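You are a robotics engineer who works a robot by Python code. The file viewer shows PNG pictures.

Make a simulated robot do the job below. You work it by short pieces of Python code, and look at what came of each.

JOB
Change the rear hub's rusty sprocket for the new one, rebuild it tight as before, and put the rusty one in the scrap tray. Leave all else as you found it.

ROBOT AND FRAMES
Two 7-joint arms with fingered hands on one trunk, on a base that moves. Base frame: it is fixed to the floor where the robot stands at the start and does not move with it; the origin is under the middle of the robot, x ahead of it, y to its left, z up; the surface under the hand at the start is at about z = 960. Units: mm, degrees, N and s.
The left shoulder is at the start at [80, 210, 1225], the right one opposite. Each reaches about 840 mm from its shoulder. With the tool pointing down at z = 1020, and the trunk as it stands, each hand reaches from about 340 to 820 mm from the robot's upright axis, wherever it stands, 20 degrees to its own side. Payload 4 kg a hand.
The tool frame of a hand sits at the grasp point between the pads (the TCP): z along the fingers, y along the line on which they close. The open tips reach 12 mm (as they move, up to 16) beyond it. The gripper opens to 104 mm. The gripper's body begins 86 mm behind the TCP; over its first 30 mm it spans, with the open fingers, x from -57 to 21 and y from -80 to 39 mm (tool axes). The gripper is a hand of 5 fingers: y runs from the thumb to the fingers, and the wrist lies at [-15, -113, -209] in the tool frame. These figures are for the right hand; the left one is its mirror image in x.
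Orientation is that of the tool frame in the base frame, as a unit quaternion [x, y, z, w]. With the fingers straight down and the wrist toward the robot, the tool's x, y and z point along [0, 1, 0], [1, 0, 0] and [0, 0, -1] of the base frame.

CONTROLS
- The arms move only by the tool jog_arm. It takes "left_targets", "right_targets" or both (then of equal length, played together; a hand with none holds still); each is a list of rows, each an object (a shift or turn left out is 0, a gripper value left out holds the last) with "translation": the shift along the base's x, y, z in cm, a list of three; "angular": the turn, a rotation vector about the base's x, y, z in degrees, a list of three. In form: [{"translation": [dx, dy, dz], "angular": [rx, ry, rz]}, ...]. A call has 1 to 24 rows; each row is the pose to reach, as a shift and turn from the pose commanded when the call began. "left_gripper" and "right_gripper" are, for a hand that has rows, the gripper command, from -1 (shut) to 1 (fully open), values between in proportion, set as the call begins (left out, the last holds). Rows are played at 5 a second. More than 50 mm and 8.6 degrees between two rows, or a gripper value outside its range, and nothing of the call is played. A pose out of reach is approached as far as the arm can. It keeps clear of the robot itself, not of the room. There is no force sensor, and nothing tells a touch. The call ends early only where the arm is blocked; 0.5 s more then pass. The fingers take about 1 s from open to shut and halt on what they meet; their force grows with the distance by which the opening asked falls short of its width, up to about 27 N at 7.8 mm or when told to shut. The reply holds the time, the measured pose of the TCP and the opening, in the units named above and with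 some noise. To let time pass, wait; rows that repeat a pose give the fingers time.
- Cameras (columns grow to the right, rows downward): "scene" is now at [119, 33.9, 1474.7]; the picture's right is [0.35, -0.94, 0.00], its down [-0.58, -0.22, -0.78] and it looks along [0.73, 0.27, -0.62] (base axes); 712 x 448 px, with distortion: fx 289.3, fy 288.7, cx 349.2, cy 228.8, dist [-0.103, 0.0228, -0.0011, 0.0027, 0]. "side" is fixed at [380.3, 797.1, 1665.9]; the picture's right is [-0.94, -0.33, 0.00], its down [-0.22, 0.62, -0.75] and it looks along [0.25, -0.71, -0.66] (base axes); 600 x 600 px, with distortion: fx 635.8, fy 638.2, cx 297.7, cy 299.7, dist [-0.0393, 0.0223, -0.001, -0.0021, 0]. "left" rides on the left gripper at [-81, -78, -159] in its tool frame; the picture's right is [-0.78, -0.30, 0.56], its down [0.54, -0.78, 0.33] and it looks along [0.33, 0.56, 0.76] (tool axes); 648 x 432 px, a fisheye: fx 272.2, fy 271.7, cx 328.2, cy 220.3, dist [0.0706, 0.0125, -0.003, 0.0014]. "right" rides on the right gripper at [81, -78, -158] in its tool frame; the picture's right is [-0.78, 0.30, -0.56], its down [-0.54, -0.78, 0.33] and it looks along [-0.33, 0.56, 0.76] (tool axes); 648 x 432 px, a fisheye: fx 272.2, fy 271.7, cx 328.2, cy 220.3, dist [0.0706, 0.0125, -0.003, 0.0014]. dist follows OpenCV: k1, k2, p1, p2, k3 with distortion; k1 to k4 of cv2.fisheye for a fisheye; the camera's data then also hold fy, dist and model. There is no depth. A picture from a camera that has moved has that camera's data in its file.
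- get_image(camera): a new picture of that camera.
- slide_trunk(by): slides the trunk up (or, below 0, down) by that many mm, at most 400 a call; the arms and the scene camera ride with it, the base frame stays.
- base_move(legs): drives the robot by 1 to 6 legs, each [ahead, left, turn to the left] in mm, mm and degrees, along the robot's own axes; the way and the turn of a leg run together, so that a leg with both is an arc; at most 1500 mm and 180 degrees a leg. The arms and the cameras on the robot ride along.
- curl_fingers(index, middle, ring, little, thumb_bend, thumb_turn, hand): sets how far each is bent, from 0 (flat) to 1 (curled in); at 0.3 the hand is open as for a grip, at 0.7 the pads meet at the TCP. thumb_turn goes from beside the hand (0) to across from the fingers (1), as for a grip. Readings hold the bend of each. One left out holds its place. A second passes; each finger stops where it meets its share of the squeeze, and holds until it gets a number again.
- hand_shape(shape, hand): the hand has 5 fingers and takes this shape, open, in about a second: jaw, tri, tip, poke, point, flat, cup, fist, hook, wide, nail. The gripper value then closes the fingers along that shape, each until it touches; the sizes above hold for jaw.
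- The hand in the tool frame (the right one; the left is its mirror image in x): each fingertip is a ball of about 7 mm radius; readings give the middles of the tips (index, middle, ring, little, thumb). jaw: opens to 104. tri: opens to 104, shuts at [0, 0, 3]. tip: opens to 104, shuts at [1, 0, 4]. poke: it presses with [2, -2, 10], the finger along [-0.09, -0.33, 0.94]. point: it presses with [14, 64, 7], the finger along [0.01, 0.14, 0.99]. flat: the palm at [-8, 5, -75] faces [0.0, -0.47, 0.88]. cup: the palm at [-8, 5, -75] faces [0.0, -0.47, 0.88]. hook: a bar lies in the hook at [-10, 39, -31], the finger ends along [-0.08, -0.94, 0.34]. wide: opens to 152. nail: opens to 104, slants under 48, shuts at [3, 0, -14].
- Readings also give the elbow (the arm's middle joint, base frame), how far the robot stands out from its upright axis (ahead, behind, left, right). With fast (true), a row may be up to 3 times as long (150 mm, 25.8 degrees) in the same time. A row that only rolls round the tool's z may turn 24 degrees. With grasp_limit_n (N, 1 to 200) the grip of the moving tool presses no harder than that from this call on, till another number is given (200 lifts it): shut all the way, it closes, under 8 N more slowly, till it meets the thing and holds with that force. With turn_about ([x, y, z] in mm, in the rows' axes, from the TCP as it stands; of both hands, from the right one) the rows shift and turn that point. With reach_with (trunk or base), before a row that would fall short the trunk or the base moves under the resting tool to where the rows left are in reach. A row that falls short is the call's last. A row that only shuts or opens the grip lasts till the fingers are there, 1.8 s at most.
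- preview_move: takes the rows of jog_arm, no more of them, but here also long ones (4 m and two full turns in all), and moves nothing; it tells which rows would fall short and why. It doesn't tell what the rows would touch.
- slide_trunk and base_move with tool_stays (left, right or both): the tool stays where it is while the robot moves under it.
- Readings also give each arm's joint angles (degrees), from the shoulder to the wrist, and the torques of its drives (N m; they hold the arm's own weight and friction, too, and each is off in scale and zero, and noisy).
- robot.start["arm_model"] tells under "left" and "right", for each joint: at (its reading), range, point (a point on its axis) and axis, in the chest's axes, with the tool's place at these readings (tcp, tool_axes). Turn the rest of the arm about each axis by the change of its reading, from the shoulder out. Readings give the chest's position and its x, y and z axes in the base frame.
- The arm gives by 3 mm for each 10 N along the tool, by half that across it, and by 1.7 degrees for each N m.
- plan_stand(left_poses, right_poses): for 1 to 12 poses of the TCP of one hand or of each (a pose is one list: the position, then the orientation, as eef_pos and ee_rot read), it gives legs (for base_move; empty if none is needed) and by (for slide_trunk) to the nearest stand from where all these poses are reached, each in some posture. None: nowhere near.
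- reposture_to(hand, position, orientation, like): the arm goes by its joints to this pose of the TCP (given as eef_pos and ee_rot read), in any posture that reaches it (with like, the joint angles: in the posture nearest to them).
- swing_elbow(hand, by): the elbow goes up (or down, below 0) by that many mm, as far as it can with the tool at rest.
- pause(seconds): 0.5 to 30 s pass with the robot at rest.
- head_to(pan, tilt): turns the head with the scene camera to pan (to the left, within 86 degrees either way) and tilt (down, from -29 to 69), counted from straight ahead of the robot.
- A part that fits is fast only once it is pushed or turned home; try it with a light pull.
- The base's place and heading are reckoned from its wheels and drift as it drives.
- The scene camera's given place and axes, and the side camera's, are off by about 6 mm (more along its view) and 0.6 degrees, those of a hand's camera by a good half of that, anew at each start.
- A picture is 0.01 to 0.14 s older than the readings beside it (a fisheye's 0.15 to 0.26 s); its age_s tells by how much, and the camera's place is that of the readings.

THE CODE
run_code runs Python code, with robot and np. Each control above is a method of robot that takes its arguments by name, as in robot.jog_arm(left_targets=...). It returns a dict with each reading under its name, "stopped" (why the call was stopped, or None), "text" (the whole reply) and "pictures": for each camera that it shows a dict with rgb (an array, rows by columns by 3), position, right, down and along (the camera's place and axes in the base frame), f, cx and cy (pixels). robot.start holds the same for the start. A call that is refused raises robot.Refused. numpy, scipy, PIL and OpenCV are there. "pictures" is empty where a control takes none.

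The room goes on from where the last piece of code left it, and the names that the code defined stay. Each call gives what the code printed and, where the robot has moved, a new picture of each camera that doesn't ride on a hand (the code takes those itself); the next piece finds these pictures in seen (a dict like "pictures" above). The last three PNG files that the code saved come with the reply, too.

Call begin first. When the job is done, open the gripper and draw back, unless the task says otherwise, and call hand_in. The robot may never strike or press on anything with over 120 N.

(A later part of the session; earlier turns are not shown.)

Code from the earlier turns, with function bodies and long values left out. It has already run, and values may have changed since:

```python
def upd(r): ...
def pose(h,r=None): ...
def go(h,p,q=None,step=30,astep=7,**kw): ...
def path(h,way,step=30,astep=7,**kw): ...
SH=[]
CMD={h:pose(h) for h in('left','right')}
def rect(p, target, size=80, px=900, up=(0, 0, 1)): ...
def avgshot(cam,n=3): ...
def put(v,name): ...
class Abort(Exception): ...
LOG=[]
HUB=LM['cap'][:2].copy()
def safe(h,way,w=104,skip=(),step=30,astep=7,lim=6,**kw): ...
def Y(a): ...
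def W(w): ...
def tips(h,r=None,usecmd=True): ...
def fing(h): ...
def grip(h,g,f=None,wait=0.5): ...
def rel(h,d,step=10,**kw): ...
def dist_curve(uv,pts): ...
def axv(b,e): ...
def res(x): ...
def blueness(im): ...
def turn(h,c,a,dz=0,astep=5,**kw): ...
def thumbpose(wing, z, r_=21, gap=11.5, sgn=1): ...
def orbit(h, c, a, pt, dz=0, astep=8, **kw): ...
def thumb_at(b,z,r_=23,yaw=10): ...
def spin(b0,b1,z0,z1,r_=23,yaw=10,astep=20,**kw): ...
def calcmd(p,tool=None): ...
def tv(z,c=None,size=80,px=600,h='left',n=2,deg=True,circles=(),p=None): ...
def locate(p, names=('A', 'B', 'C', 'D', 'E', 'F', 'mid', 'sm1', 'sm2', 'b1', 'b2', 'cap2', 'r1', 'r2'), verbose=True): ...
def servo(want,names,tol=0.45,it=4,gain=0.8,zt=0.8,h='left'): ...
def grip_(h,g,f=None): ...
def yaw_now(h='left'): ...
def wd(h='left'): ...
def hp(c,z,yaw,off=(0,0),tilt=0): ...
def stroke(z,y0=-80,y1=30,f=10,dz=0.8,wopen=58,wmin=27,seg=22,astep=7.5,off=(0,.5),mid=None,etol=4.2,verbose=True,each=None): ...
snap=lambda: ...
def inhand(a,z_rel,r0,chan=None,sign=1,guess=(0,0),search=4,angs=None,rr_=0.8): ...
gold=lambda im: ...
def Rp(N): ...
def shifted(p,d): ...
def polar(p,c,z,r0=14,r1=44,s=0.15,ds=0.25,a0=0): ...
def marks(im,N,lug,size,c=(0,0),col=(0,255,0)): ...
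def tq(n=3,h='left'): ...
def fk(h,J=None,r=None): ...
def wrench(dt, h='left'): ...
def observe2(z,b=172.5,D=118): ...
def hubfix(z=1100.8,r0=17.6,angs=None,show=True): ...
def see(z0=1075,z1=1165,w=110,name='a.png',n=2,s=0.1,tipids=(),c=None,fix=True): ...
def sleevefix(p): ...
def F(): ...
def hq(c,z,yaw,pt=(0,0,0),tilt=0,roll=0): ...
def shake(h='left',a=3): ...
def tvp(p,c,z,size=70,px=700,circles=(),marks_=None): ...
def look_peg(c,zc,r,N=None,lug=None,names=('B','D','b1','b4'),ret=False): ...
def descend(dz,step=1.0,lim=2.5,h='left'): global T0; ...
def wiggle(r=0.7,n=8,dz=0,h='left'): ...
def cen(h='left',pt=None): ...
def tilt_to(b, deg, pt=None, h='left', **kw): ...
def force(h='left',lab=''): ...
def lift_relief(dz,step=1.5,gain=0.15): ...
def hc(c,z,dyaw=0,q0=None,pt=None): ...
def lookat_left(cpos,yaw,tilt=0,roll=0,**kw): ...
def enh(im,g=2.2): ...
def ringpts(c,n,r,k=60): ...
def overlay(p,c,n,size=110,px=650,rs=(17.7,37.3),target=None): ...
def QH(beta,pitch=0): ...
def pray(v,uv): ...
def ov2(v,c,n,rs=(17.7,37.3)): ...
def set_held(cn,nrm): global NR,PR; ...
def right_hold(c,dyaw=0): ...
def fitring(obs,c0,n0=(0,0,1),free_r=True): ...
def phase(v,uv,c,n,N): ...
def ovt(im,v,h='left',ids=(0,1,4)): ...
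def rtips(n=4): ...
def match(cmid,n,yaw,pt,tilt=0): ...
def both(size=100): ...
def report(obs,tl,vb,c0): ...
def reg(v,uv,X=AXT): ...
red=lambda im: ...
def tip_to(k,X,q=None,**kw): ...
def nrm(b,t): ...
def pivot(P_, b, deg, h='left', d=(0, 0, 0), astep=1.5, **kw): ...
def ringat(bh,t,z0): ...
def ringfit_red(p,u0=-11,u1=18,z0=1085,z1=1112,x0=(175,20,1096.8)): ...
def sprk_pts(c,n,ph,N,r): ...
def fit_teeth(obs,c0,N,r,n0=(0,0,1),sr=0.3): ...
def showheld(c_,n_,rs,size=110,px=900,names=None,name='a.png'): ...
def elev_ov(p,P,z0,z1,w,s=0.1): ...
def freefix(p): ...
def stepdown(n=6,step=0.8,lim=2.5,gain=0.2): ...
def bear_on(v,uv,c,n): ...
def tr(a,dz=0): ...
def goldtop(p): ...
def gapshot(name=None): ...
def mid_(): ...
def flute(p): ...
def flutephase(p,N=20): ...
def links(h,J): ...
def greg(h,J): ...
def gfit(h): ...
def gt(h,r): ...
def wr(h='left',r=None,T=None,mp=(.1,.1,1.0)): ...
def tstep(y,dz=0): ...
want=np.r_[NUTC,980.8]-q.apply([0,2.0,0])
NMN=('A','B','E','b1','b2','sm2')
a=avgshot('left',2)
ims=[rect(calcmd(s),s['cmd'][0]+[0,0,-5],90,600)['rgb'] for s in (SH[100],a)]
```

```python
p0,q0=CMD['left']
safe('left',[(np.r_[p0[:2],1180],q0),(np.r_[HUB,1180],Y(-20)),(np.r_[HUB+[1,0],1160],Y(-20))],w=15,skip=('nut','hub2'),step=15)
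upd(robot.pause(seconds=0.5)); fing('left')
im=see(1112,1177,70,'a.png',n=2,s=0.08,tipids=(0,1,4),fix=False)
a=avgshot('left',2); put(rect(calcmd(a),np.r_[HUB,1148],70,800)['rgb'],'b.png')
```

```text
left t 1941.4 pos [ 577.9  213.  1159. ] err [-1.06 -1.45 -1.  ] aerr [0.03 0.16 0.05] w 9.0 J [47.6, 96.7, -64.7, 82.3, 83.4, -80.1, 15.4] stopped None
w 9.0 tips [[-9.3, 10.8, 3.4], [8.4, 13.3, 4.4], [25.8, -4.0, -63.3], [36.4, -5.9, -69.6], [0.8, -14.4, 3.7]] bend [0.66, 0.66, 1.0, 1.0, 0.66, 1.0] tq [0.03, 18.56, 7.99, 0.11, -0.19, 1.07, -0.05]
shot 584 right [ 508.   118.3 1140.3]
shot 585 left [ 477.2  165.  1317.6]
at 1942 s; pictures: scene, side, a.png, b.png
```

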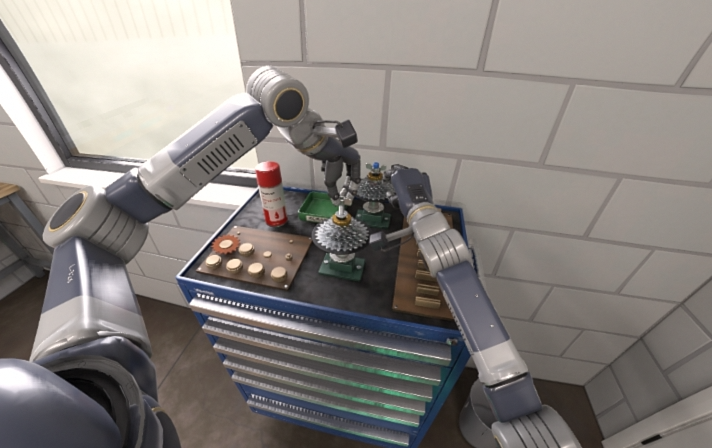

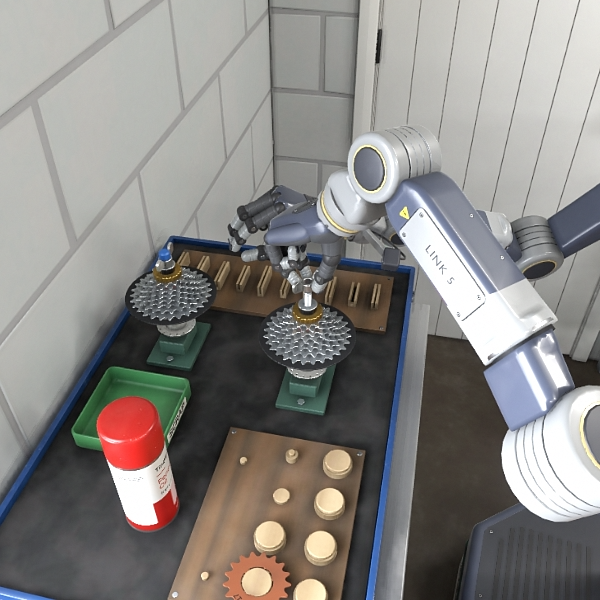

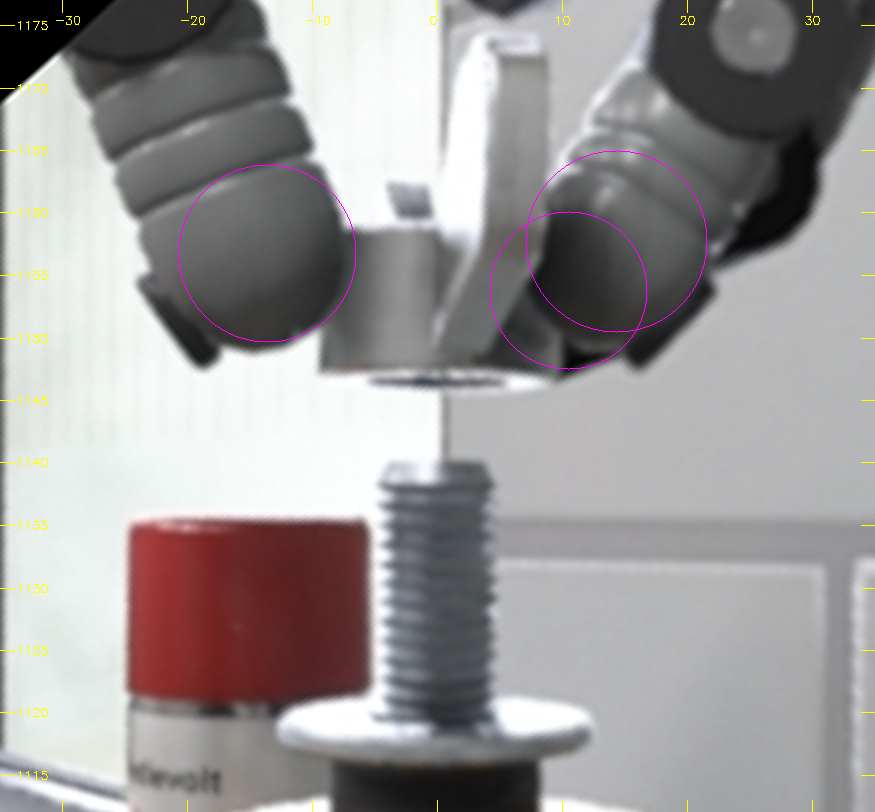

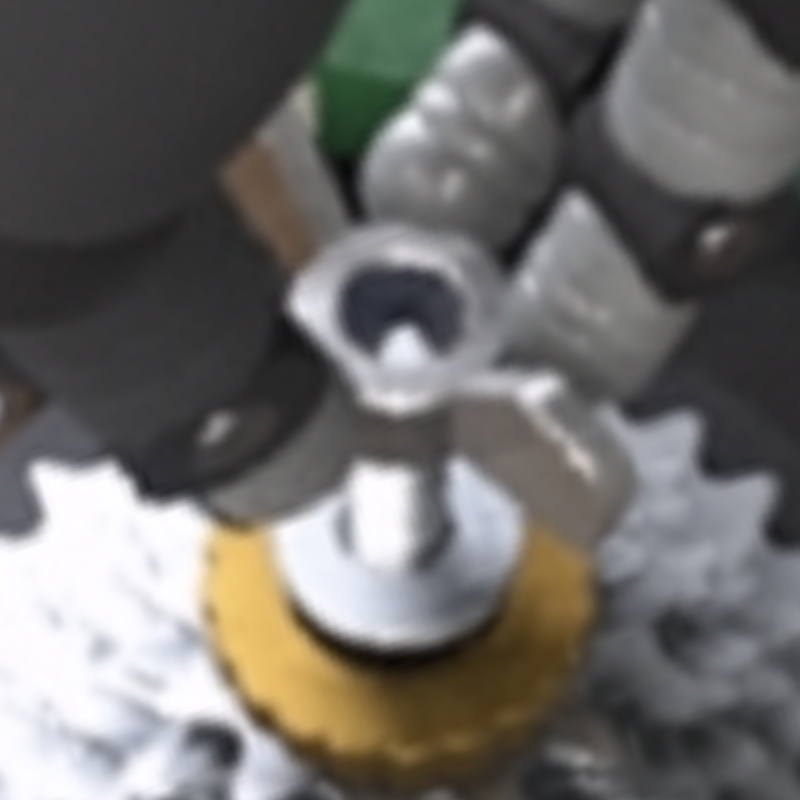

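```python
pa=calcmd(a)
ims=[tvp(pa,HUB,1160.3,40,600,circles=(5,9.5)),tvp(pa,HUB,1121.0,40,600,circles=(5,12.5))]
put(np.concatenate(ims,1),'a.png')
print(pose('left')[0]-CMD['left'][0])
```

```text
[ 0.04 -2.05 -1.4 ]
at 1942 s; pictures: a.png
```

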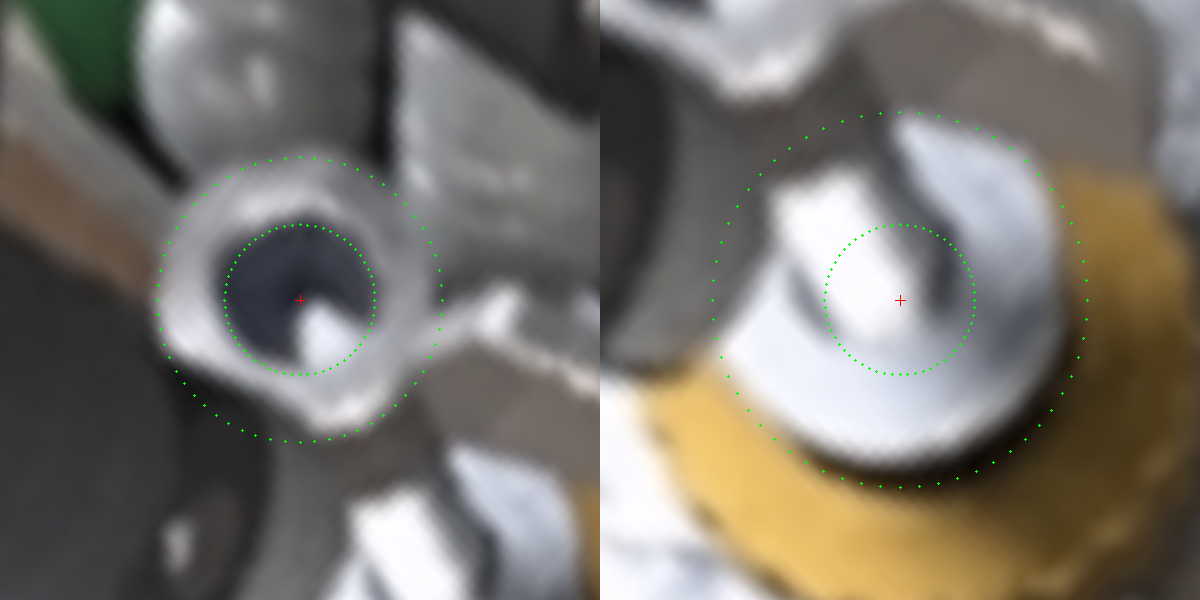

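```python
rel('left',[0.9,1.5,-4.5],step=2,quiet=True); T0=tq(2)
def nutlook(zt=None):
    a=avgshot('left',2); pa=calcmd(a); z=CMD['left'][0][2]
    ims=[tvp(pa,HUB,z+0.3,40,600,circles=(5,9.5)),tvp(pa,HUB,1121.0,40,600,circles=(5,12.5))]
    put(np.concatenate(ims,1),'b.png')
    see(1112,1172,60,'a.png',n=2,s=0.08,fix=False)
nutlook()
```

```text
shot 586 left [ 478.2  165.7 1311.8]
shot 587 right [ 508.   118.2 1140.3]
at 1944 s; pictures: scene, side, b.png, a.png
```

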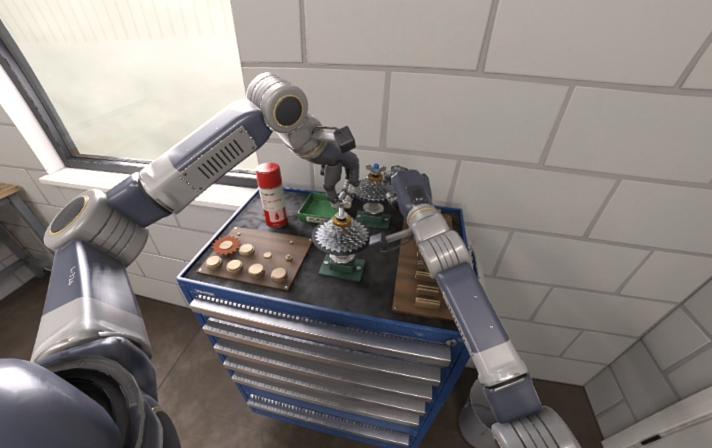

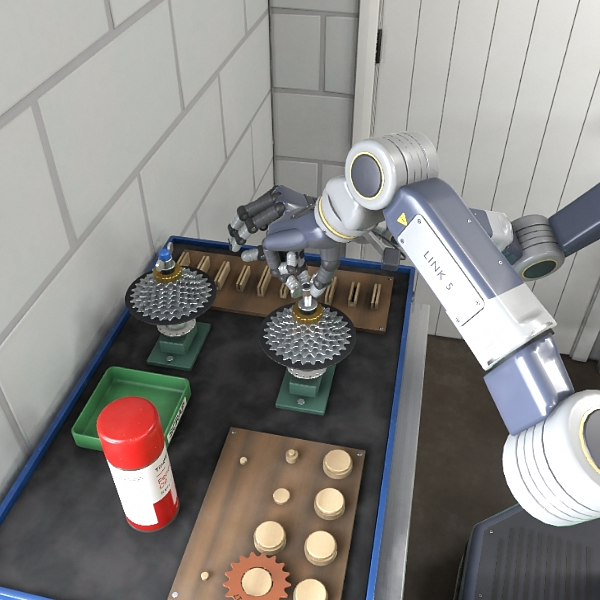

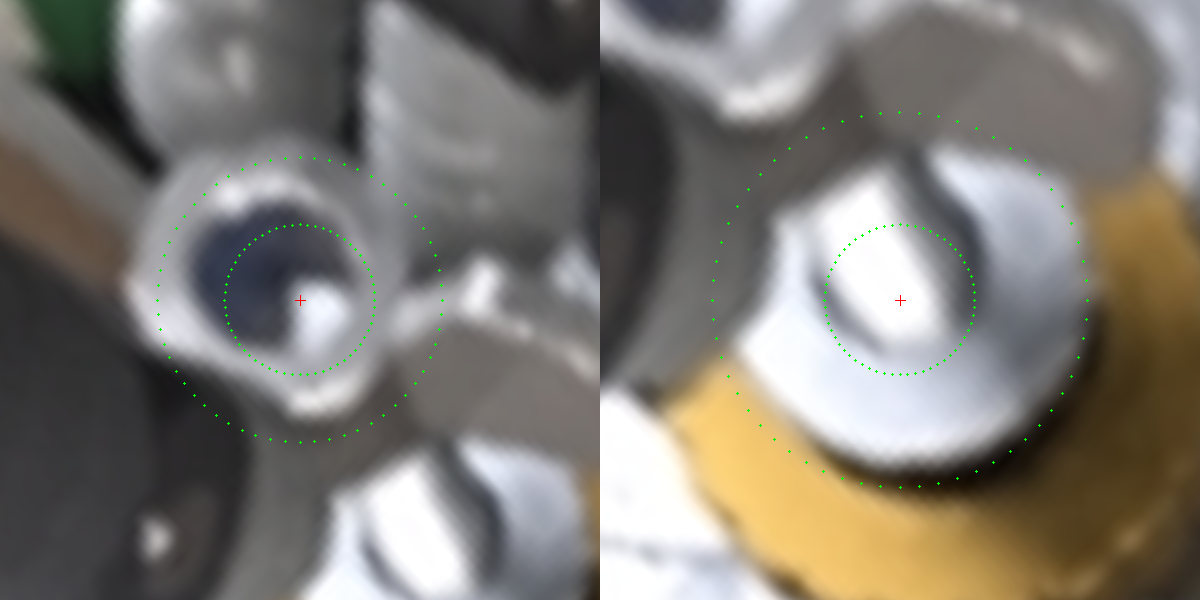

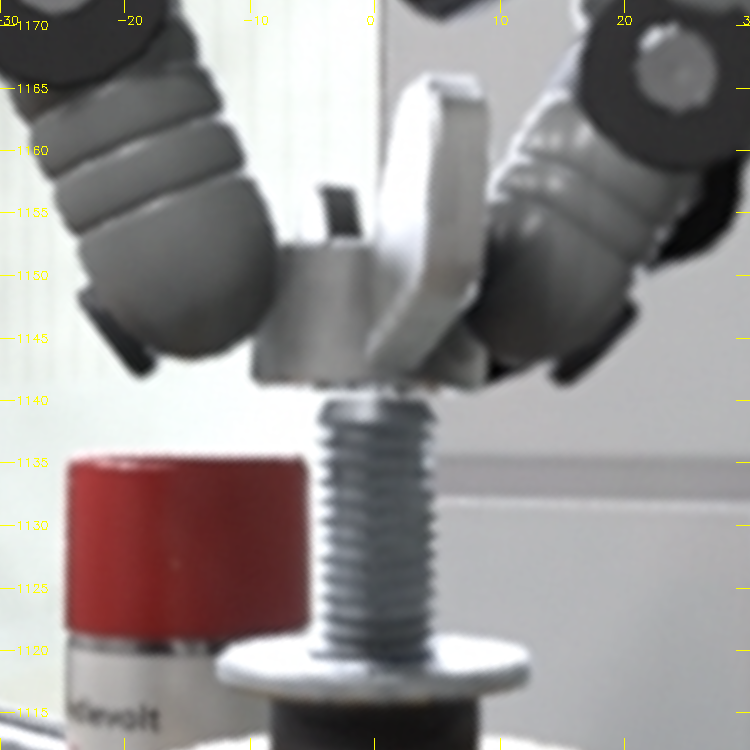

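```python
def nutlook(dz):
    a=avgshot('left',2); pa=calcmd(a); z=CMD['left'][0][2]-0.7
    ims=[tvp(pa,HUB,z,40,600,circles=(5,9.5)),tvp(pa,HUB,z-dz,40,600,circles=(5,12.5))]
    put(np.concatenate(ims,1),'b.png')
    see(1112,1172,60,'a.png',n=2,s=0.08,fix=False); print('err',np.mean([pose('left',upd(robot.pause(seconds=0.5)))[0] for i in range(3)],0)-CMD['left'][0])
rel('left',[-0.9,-2.3,0],step=2,quiet=True); upd(robot.pause(seconds=0.5))
nutlook(33.0)
```

```text
shot 588 left [ 477.   165.5 1313.5]
shot 589 right [ 508.   118.2 1140.4]
err [-0.26  0.75 -3.  ]
at 1947 s; pictures: scene, side, b.png, a.png
```

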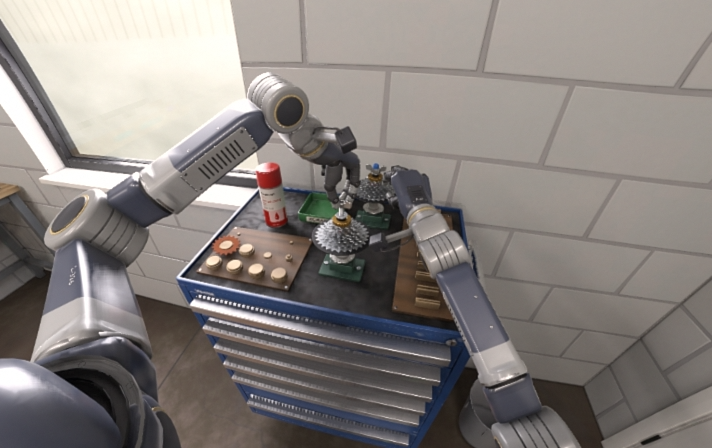

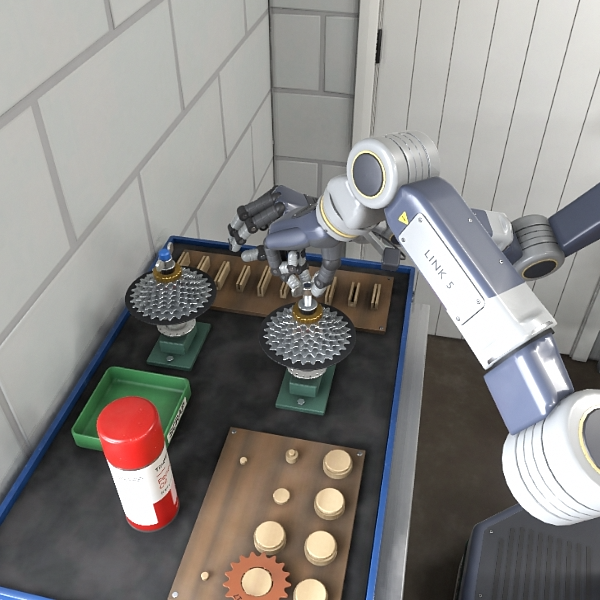

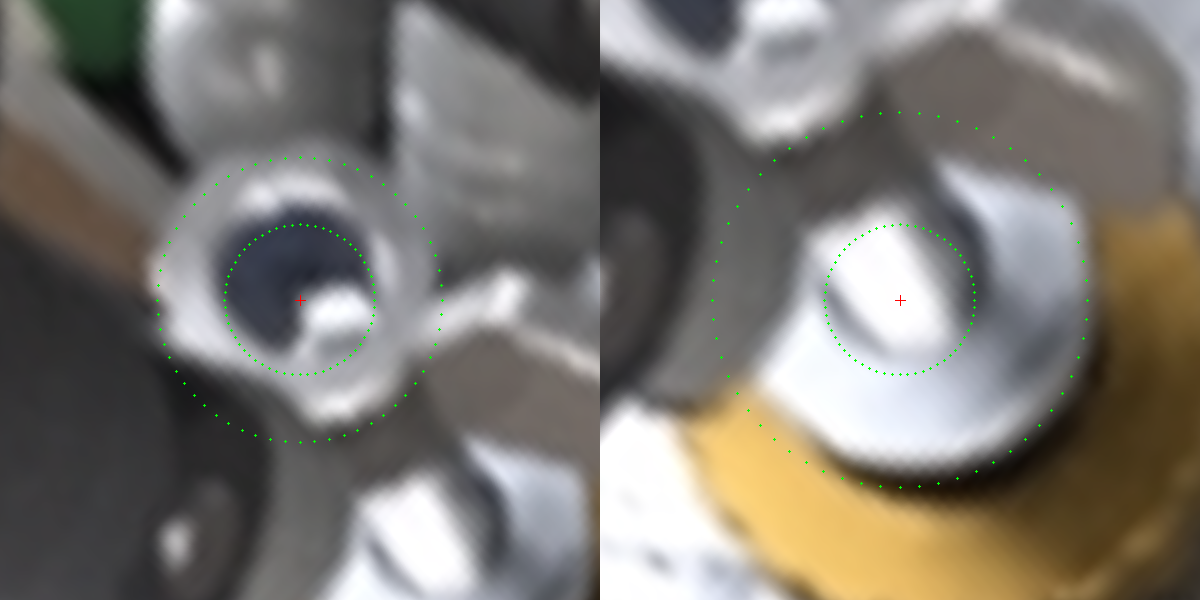

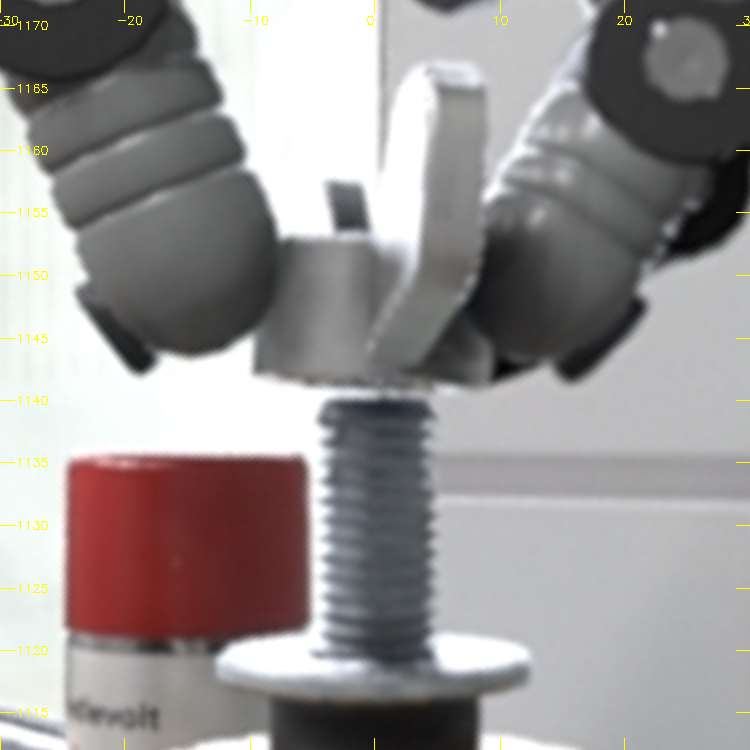

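```python
PT=np.array([0,0,12.])
rel('left',[0.1,-0.5,0],quiet=True); T0=tq(3)
hit=stepdown(8,1.0,lim=2.0,gain=0.2); print(hit)
see(1112,1172,60,'a.png',n=2,s=0.08,fix=False);
```

```text
0 c [ 579.06  213.15 1142.5 ] F [-0.14  0.08  0.34] w 10.5
1 c [ 579.06  213.15 1141.5 ] F [-0.39 -0.03  0.64] w 10.5
2 c [ 579.06  213.15 1140.5 ] F [-0.54  0.03  0.54] w 10.5
3 c [ 579.06  213.15 1139.5 ] F [-0.65  0.25  0.17] w 10.5
4 c [ 579.06  213.15 1138.5 ] F [-0.76  0.24  0.35] w 10.5
5 c [ 579.06  213.15 1137.5 ] F [-0.04  0.19  0.03] w 10.5
6 c [ 579.06  213.15 1136.5 ] F [-0.09 -0.2   0.47] w 10.8
7 c [ 579.06  213.15 1135.5 ] F [-0.09 -0.06  0.56] w 9.9
False
shot 590 right [ 508.   118.2 1140.4]
at 1957 s; pictures: scene, side, a.png
```

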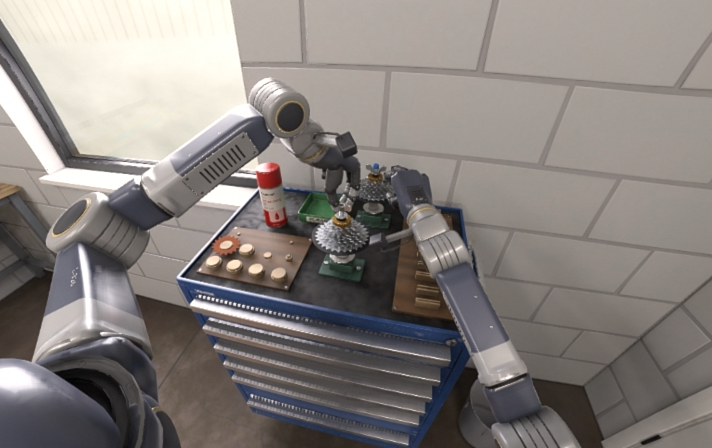

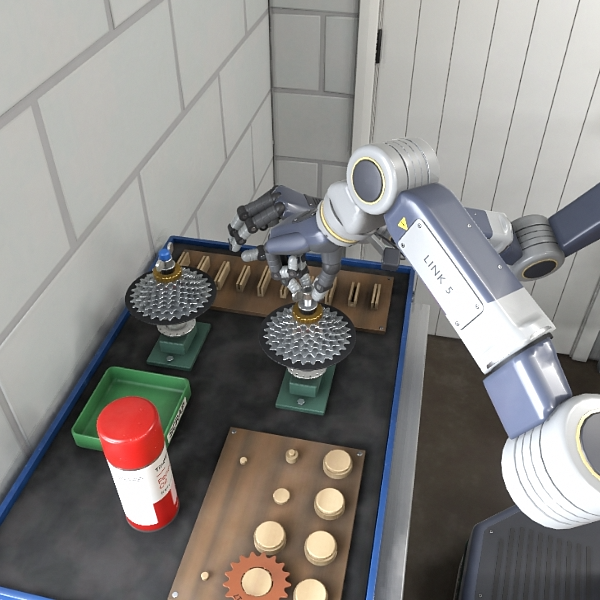

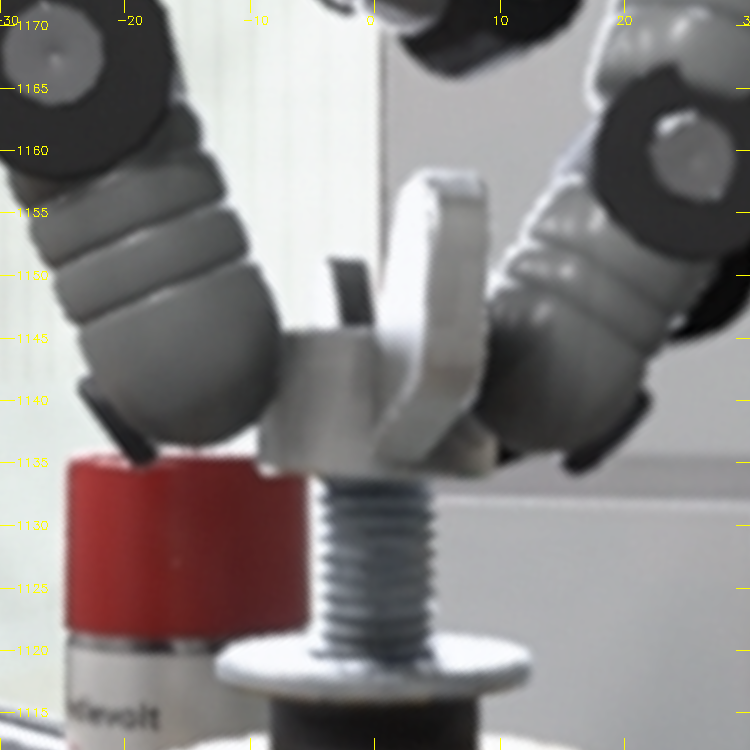

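```python
hit=stepdown(13,1.0,lim=2.0,gain=0.2); print(hit)
see(1112,1172,60,'a.png',n=2,s=0.08,fix=False);
```

```text
0 c [ 579.06  213.15 1134.5 ] F [-0.25  0.05  0.62] w 9.9
1 c [ 579.06  213.15 1133.5 ] F [-0.1   0.23  0.39] w 10.0
2 c [ 579.06  213.15 1132.5 ] F [-0.33  0.26  0.82] w 10.0
3 c [ 579.06  213.15 1131.5 ] F [-0.95  0.71  1.36] w 9.9
4 c [ 579.25  213.15 1130.5 ] F [-0.24  0.14  0.74] w 9.9
5 c [ 579.25  213.15 1129.5 ] F [-0.17 -0.18  0.51] w 9.9
6 c [ 579.25  213.15 1128.5 ] F [0.17 0.36 0.59] w 9.9
7 c [ 579.25  213.15 1127.5 ] F [-0.33  1.59  1.68] w 9.3
8 c [ 579.25  212.83 1126.5 ] F [1.84 0.64 0.72] w 9.2
9 c [ 578.89  212.83 1125.5 ] F [-0.23 -0.3  -3.65] w 10.1
True
shot 591 right [ 507.8  118.2 1140.3]
at 1967 s; pictures: scene, side, a.png
```

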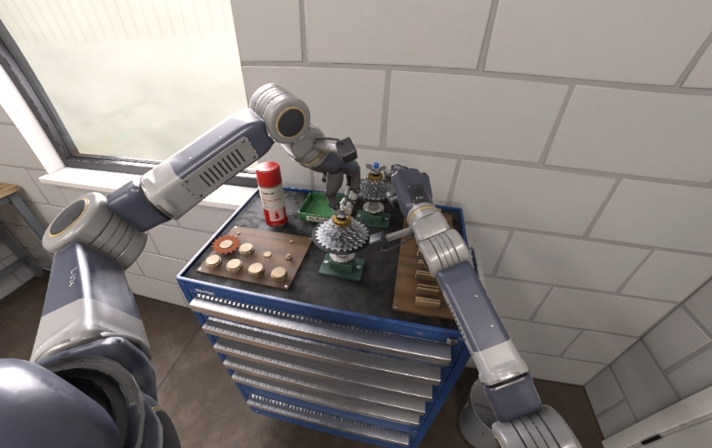

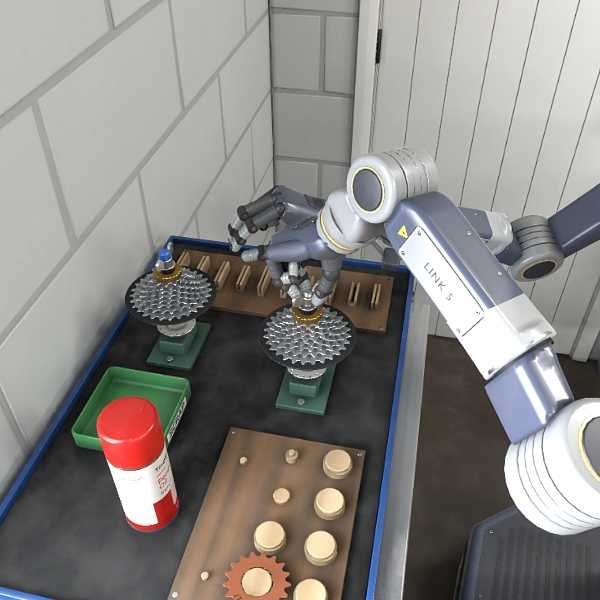

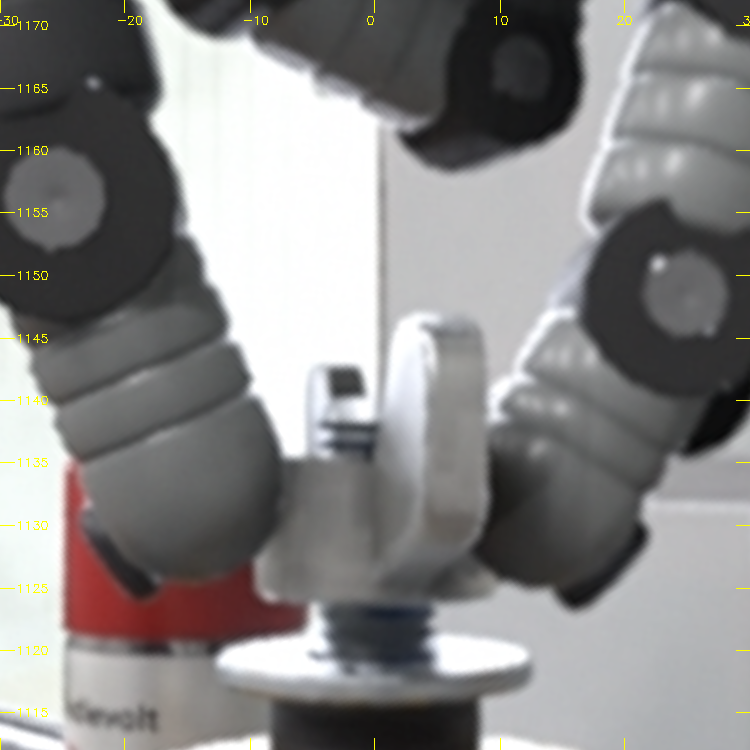

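```python
print(wr())
def turn_relief(a,n,dz=0,fz=-2.5,pt=(1.2,-0.3,0)):
    for k in range(n):
        c=(CMD['left'][0]+CMD['left'][1].apply(pt))[:2]
        turn('left',c,a/n,dz=dz/n,quiet=True,atol=3); upd(robot.pause(seconds=0.5)); f=wr()
        d=np.r_[-0.15*np.where(np.abs(f[:2])>1.5,f[:2],0), np.clip(-0.15*(f[2]-fz),-0.4,0.6) if abs(f[2]-fz)>1.5 else 0]
        print('yaw %.0f'%yaw_now(),CMD['left'][0],'F',f,'w',wd())
        if np.abs(d).max()>0: rel('left',d,quiet=True,atol=3)
        if wd()<5: raise Abort('slip')
turn_relief(-72,6,dz=-0.2)
see(1112,1172,70,'a.png',n=2,s=0.08,fix=False);
```

```text
[ 0.04 -0.36 -3.58 -0.05 -0.02 -0.03]
yaw -32 [ 578.63  212.88 1137.47] F [-1.   -1.42 -2.64 -0.04 -0.02 -0.  ] w 10.1
yaw -44 [ 578.4   212.99 1137.43] F [-1.01 -0.79 -2.68 -0.05 -0.02 -0.01] w 11.4
yaw -56 [ 578.19  213.14 1137.4 ] F [-0.85 -1.44 -2.28 -0.02 -0.02  0.04] w 11.1
yaw -68 [ 578.01  213.33 1137.37] F [-1.26 -1.94 -3.51 -0.09 -0.01 -0.06] w 10.2
yaw -80 [ 577.88  213.85 1137.33] F [-1.49 -1.57 -0.88 -0.05 -0.03  0.02] w 10.2
yaw -92 [ 577.8   214.33 1137.06] F [-2.19 -0.67 -3.15 -0.01 -0.01 -0.03] w 10.2
shot 592 right [ 507.1  118.1 1141.3]
at 1977 s; pictures: scene, side, a.png
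```

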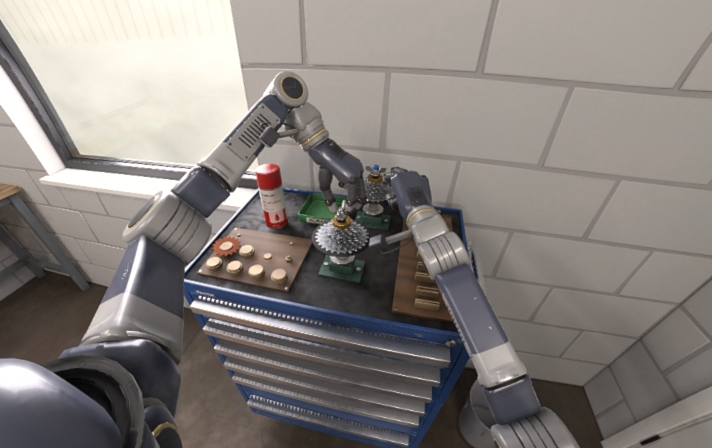

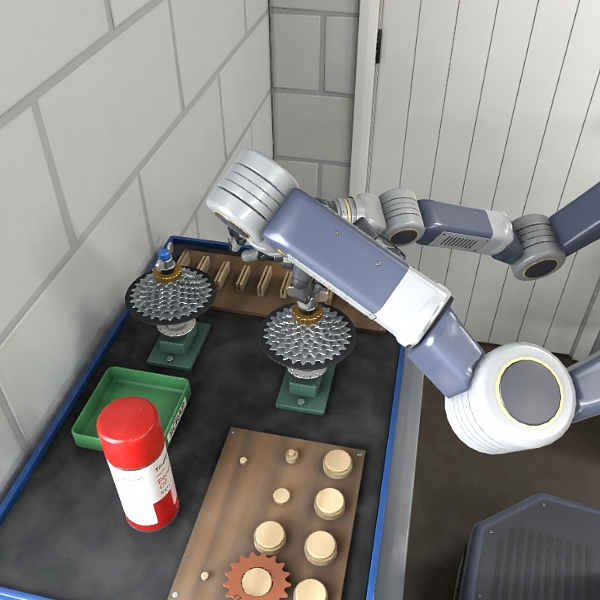

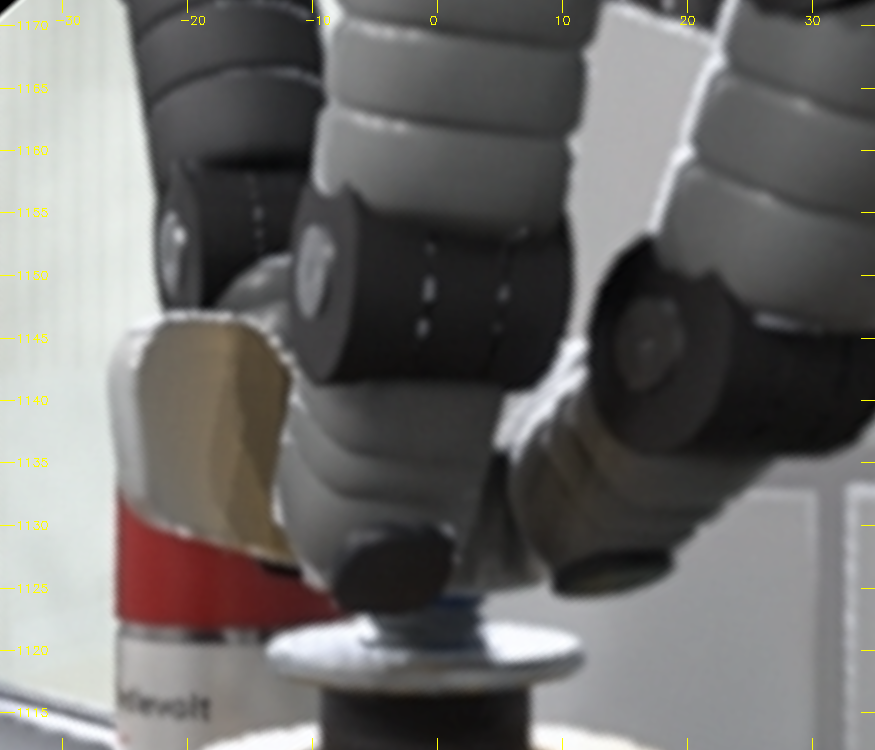

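```python
for k in range(4):
    rel('left',[0.1,0,0.9],quiet=True); upd(robot.pause(seconds=0.5)); f=wr(); print(CMD['left'][0],f,wd())
    if f[2]>2.5: break
see(1112,1152,70,'a.png',n=2,s=0.08,fix=False);
```

```text
[ 578.23  214.33 1137.96] [-1.04 -0.84 -0.73 -0.05 -0.02 -0.03] 10.2
[ 578.33  214.33 1138.86] [ 0.04 -1.18  2.77 -0.03 -0.03 -0.02] 10.1
shot 593 right [ 507.1  118.4 1141.4]
at 1979 s; pictures: scene, side, a.png
```

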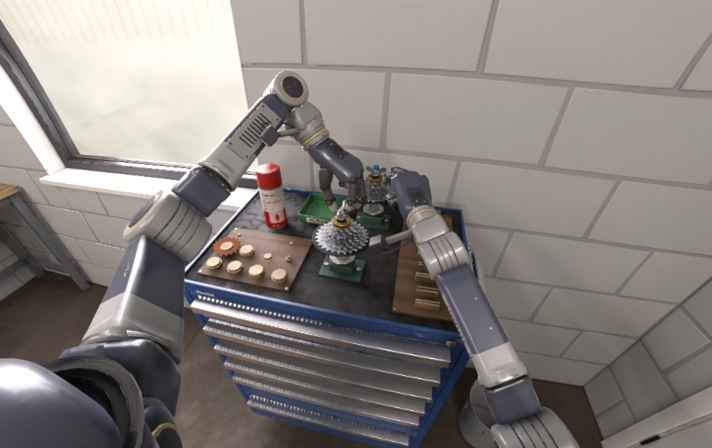

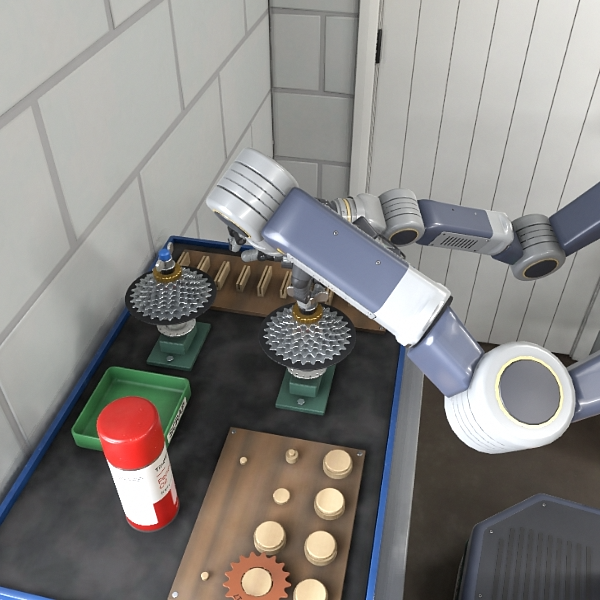

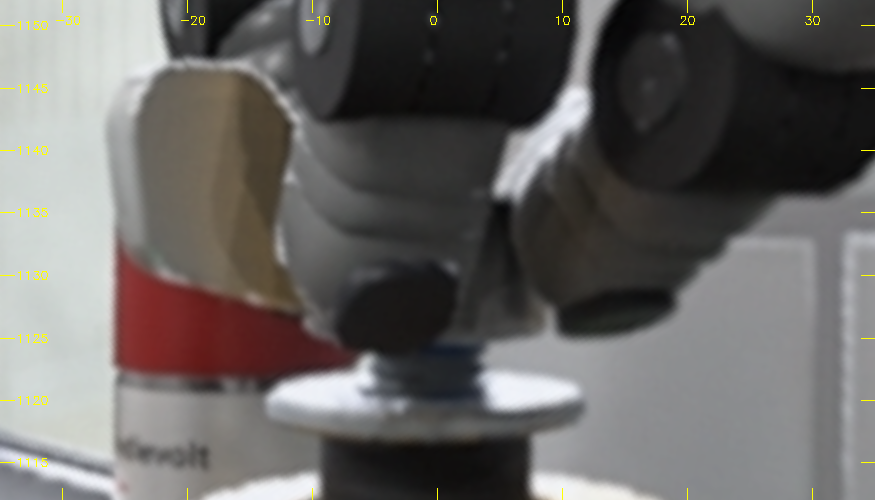

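```python
rel('left',[0,0,-0.9],quiet=True); grip_('left',W(24)); grip_('left',W(40))
rel('left',[0,0,45],step=8,quiet=True)
path('left',[(np.r_[HUB,1185],Y(y)) for y in np.linspace(-92,10,8)])
upd(robot.hand_shape(shape='tip',hand='left')); grip('left',W(78))
rel('right',[0,0,-19],quiet=True); upd(robot.pause(seconds=0.5))
print(tips('right'))
see(1108,1158,80,'a.png',n=2,s=0.08,fix=True)
put(tv(1141,size=80,px=700),'b.png')
for i,(h,ps,r) in enumerate(LOG[60:98]):
    print(i+60,h,r['t'],ps[0],r['left_width'],r['left_fingertips'][4],r['left_fingertips'][0])
```

```text
left t 1989.0 pos [ 577.1  213.1 1182.8] err [-0.86 -1.35 -2.2 ] aerr [-0.34  0.13 -0.02] w 38.1 J [42.4, 102.6, -66.1, 84.1, 71.0, -91.7, 49.8] stopped None
w 78.4 tips [[-0.1, 45.9, 3.8], [8.7, -4.8, -46.7], [25.5, -6.9, -54.4], [36.9, -8.3, -62.5], [-0.6, -46.0, 3.1]] bend [0.4, 0.93, 0.95, 0.96, 0.41, 0.99] tq [0.32, 18.78, 6.92, -0.44, -0.7, 0.72, 0.01]
[[ 706.74  155.65 1120.92]
 [ 715.3   140.48 1120.56]
 [ 672.36   93.61 1132.48]
 [ 672.72   81.68 1134.46]
 [ 697.42  138.86 1096.21]]
shot 594 right [ 510.9  119.  1122.2]
shot 595 left [ 514.9  121.5 1342.2]
60 left 169.7 [ 576.93  213.5  1131.  ] 10.4 [1.3, -10.4, 1.8] [-8.9, 9.1, 3.0]
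61 left 171.9 [ 576.93  213.5  1131.  ] 40.5 [0.0, -27.8, 2.4] [-7.8, 27.3, 3.7]
62 left 173.7 [ 576.93  213.5  1166.  ] 40.5 [0.0, -27.8, 2.4] [-7.8, 27.3, 3.7]
63 left 176.2 [ 577.96  214.45 1175.  ] 40.5 [0.0, -27.8, 2.4] [-10.1, 27.1, 4.0]
64 left 178.8 [ 577.96  214.45 1175.  ] 38.6 [0.2, -27.7, 3.2] [-1.8, 26.4, 4.2]
65 left 180.2 [ 596.57  195.72 1165.  ] 39.0 [0.0, -28.5, 2.9] [-1.8, 26.4, 4.2]
66 left 181.1 [ 596.57  195.72 1135.  ] 39.0 [0.0, -28.5, 2.9] [-1.8, 26.4, 4.2]
67 left 182.7 [ 600.05  199.99 1135.  ] 39.5 [0.0, -28.5, 2.9] [-1.8, 26.4, 4.2]
68 left 184.4 [ 602.23  204.05 1135.  ] 42.3 [1.6, -31.4, 2.0] [-1.8, 26.4, 4.2]
69 left 186.2 [ 603.67  208.42 1135.  ] 39.8 [0.6, -30.4, 3.0] [-1.8, 26.4, 4.2]
70 left 187.9 [ 606.89  209.27 1135.  ] 39.3 [-1.1, -27.5, 3.3] [-1.8, 26.4, 4.2]
71 left 189.4 [ 609.97  210.57 1135.  ] 40.7 [0.0, -29.1, 3.2] [-1.8, 26.4, 4.2]
72 left 191.2 [ 615.14  214.09 1135.  ] 38.5 [0.4, -26.5, 3.1] [-1.8, 26.4, 4.2]
73 left 192.9 [ 619.21  218.83 1135.  ] 40.4 [-1.5, -28.7, 3.1] [-1.8, 26.4, 4.2]
74 left 194.6 [ 621.93  224.46 1135.  ] 37.9 [0.2, -26.8, 4.4] [-1.8, 26.4, 4.2]
75 left 195.9 [ 620.66  221.37 1135.  ] 40.2 [-0.8, -27.3, 2.6] [-1.8, 26.4, 4.2]
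76 left 196.9 [ 620.66  221.37 1165.  ] 40.3 [1.1, -26.5, 2.8] [-1.8, 26.4, 4.2]
77 left 198.1 [ 620.66  221.37 1165.  ] 77.6 [0.4, -47.4, 3.1] [0.5, 45.7, 4.3]
78 left 200.1 [ 635.26  202.6  1165.  ] 77.6 [0.4, -47.4, 3.1] [0.5, 45.7, 4.3]
79 left 201.0 [ 635.26  202.6  1135.  ] 77.6 [0.4, -47.4, 3.1] [0.5, 45.7, 4.3]
80 left 206.8 [ 633.62  201.74 1135.92] 76.1 [-1.9, -47.4, 2.8] [0.5, 45.7, 4.3]
81 left 207.7 [ 642.6   209.33 1136.  ] 79.8 [0.2, -46.5, 3.6] [0.5, 45.7, 4.3]
82 left 213.5 [ 642.6   209.33 1137.  ] 78.4 [-2.0, -47.1, 3.1] [0.5, 45.7, 4.3]
83 left 219.0 [ 642.6   209.33 1138.  ] 77.0 [-2.9, -46.6, 3.6] [0.5, 45.7, 4.3]
84 left 224.9 [ 642.6   209.33 1139.  ] 76.6 [-2.9, -45.7, 3.2] [0.5, 45.7, 4.3]
85 left 230.3 [ 642.6   209.33 1140.  ] 79.7 [-0.4, -46.7, 3.1] [0.5, 45.7, 4.3]
86 left 236.0 [ 642.12  236.37 1141.7 ] 79.7 [-0.4, -47.2, 3.3] [0.5, 45.7, 4.3]
87 left 241.3 [ 616.27  244.27 1142.9 ] 79.7 [-0.4, -47.2, 3.3] [0.5, 45.7, 4.3]
88 left 244.2 [ 642.6   209.33 1143.5 ] 79.7 [-0.4, -47.2, 3.3] [0.5, 45.7, 4.3]
89 left 249.8 [ 642.12  236.37 1144.7 ] 79.7 [-0.4, -47.2, 3.3] [0.5, 45.7, 4.3]
90 left 255.0 [ 616.27  244.27 1145.9 ] 79.7 [-0.4, -47.2, 3.3] [0.5, 45.7, 4.3]
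91 left 257.9 [ 642.6   209.33 1146.5 ] 79.7 [-0.4, -47.2, 3.3] [0.5, 45.7, 4.3]
92 left 260.4 [ 643.47  234.37 1141.  ] 79.7 [-0.4, -47.2, 3.3] [0.5, 45.7, 4.3]
93 left 261.0 [ 645.86  228.86 1141.  ] 79.7 [-0.4, -47.2, 3.3] [0.5, 45.7, 4.3]
94 left 262.2 [ 645.86  228.86 1176.  ] 79.7 [-0.4, -47.2, 3.3] [0.5, 45.7, 4.3]
95 left 263.9 [ 577.1   214.95 1185.  ] 79.7 [-0.4, -47.2, 3.3] [0.5, 45.7, 4.3]
96 left 266.7 [ 577.1   214.95 1185.  ] 36.5 [0.2, -25.8, 3.5] [-9.7, 25.4, 4.5]
97 left 269.8 [ 577.06  214.89 1134.5 ] 35.6 [0.2, -25.8, 3.5] [-9.7, 25.4, 4.5]
at 1994 s; pictures: scene, side, a.png, b.png
```

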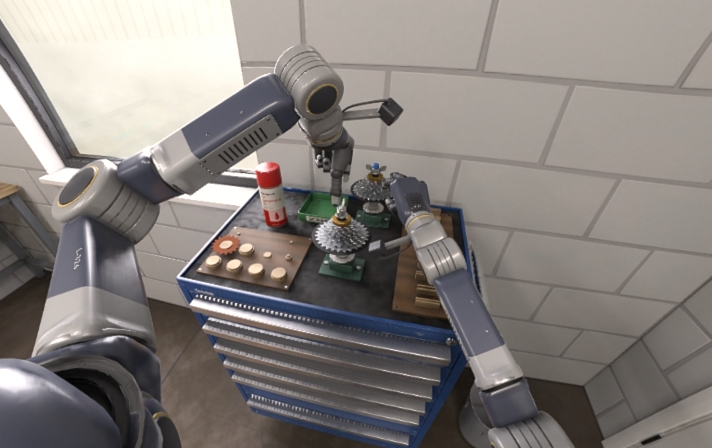

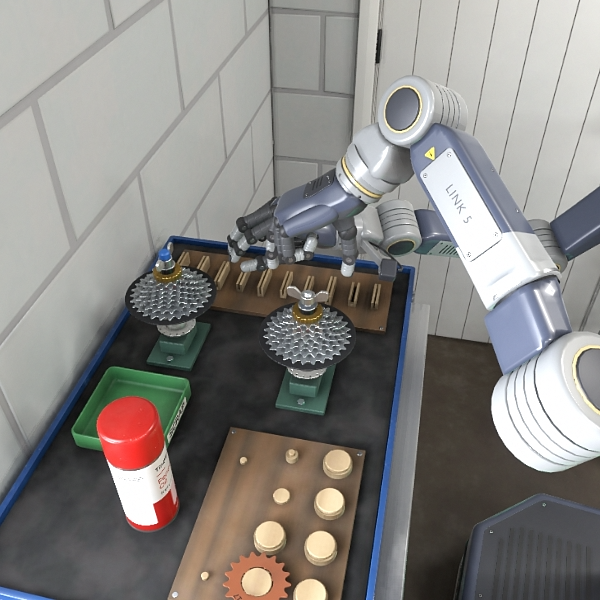

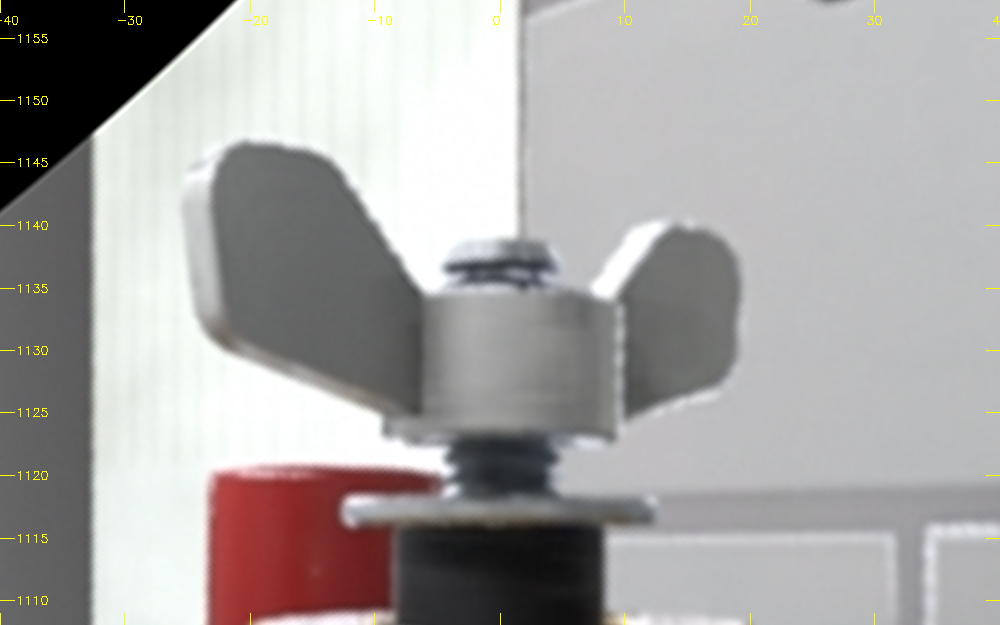

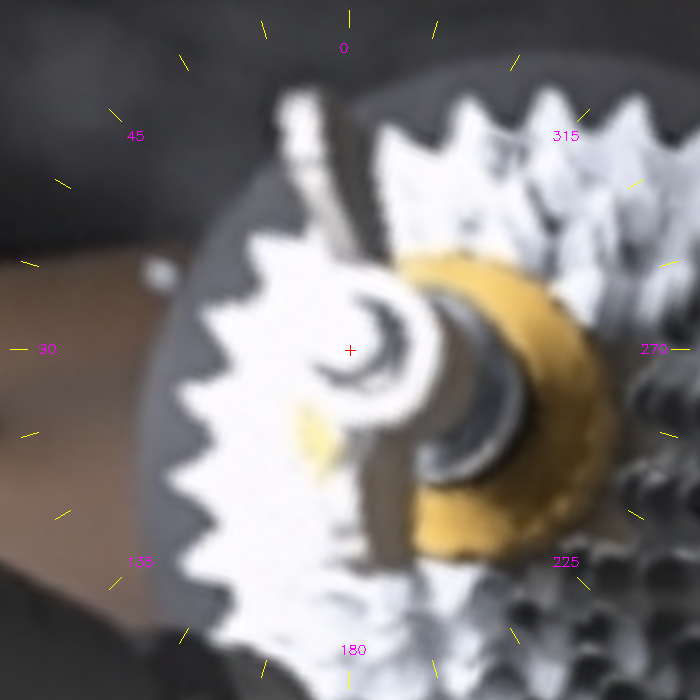

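```python
p,q=thumb_at(55,1165); safe('left',[(p,q)],w=78,skip=('hub2',))
go('left',*thumb_at(55,1137.5),step=6,quiet=True); upd(robot.pause(seconds=0.5)); print(wr())
a=see(1108,1158,80,None,n=1,s=0.1,fix=False)
spin(55,-305,1137.5,1136.5,quiet=True); upd(robot.pause(seconds=0.5)); print(wr()); fing('left')
b=see(1108,1158,80,None,n=1,s=0.1,fix=False); put(np.concatenate([a,b],0),'a.png')
```

```text
left t 1995.1 pos [ 635.7  238.2 1167.9] err [-1.25 -3.16 -0.1 ] aerr [-0.43  0.21 -0.1 ] w 78.4 J [38.3, 100.3, -69.5, 70.5, 68.3, -84.8, 40.8] stopped None
[-0.2   0.07 -0.08 -0.02 -0.01  0.02]
shot 596 right [ 511.   118.7 1122.1]
[ 2.2  -1.29  0.05 -0.07 -0.06  0.17]
w 78.0 tips [[-0.1, 45.9, 3.8], [8.7, -4.8, -46.7], [25.5, -6.9, -54.4], [36.9, -8.3, -62.5], [-0.4, -46.3, 2.9]] bend [0.4, 0.93, 0.95, 0.96, 0.41, 0.99] tq [-0.26, 20.45, 7.63, 1.42, -0.66, 1.43, 0.26]
shot 597 right [ 510.9  118.9 1122.1]
at 2002 s; pictures: scene, side, a.png
```

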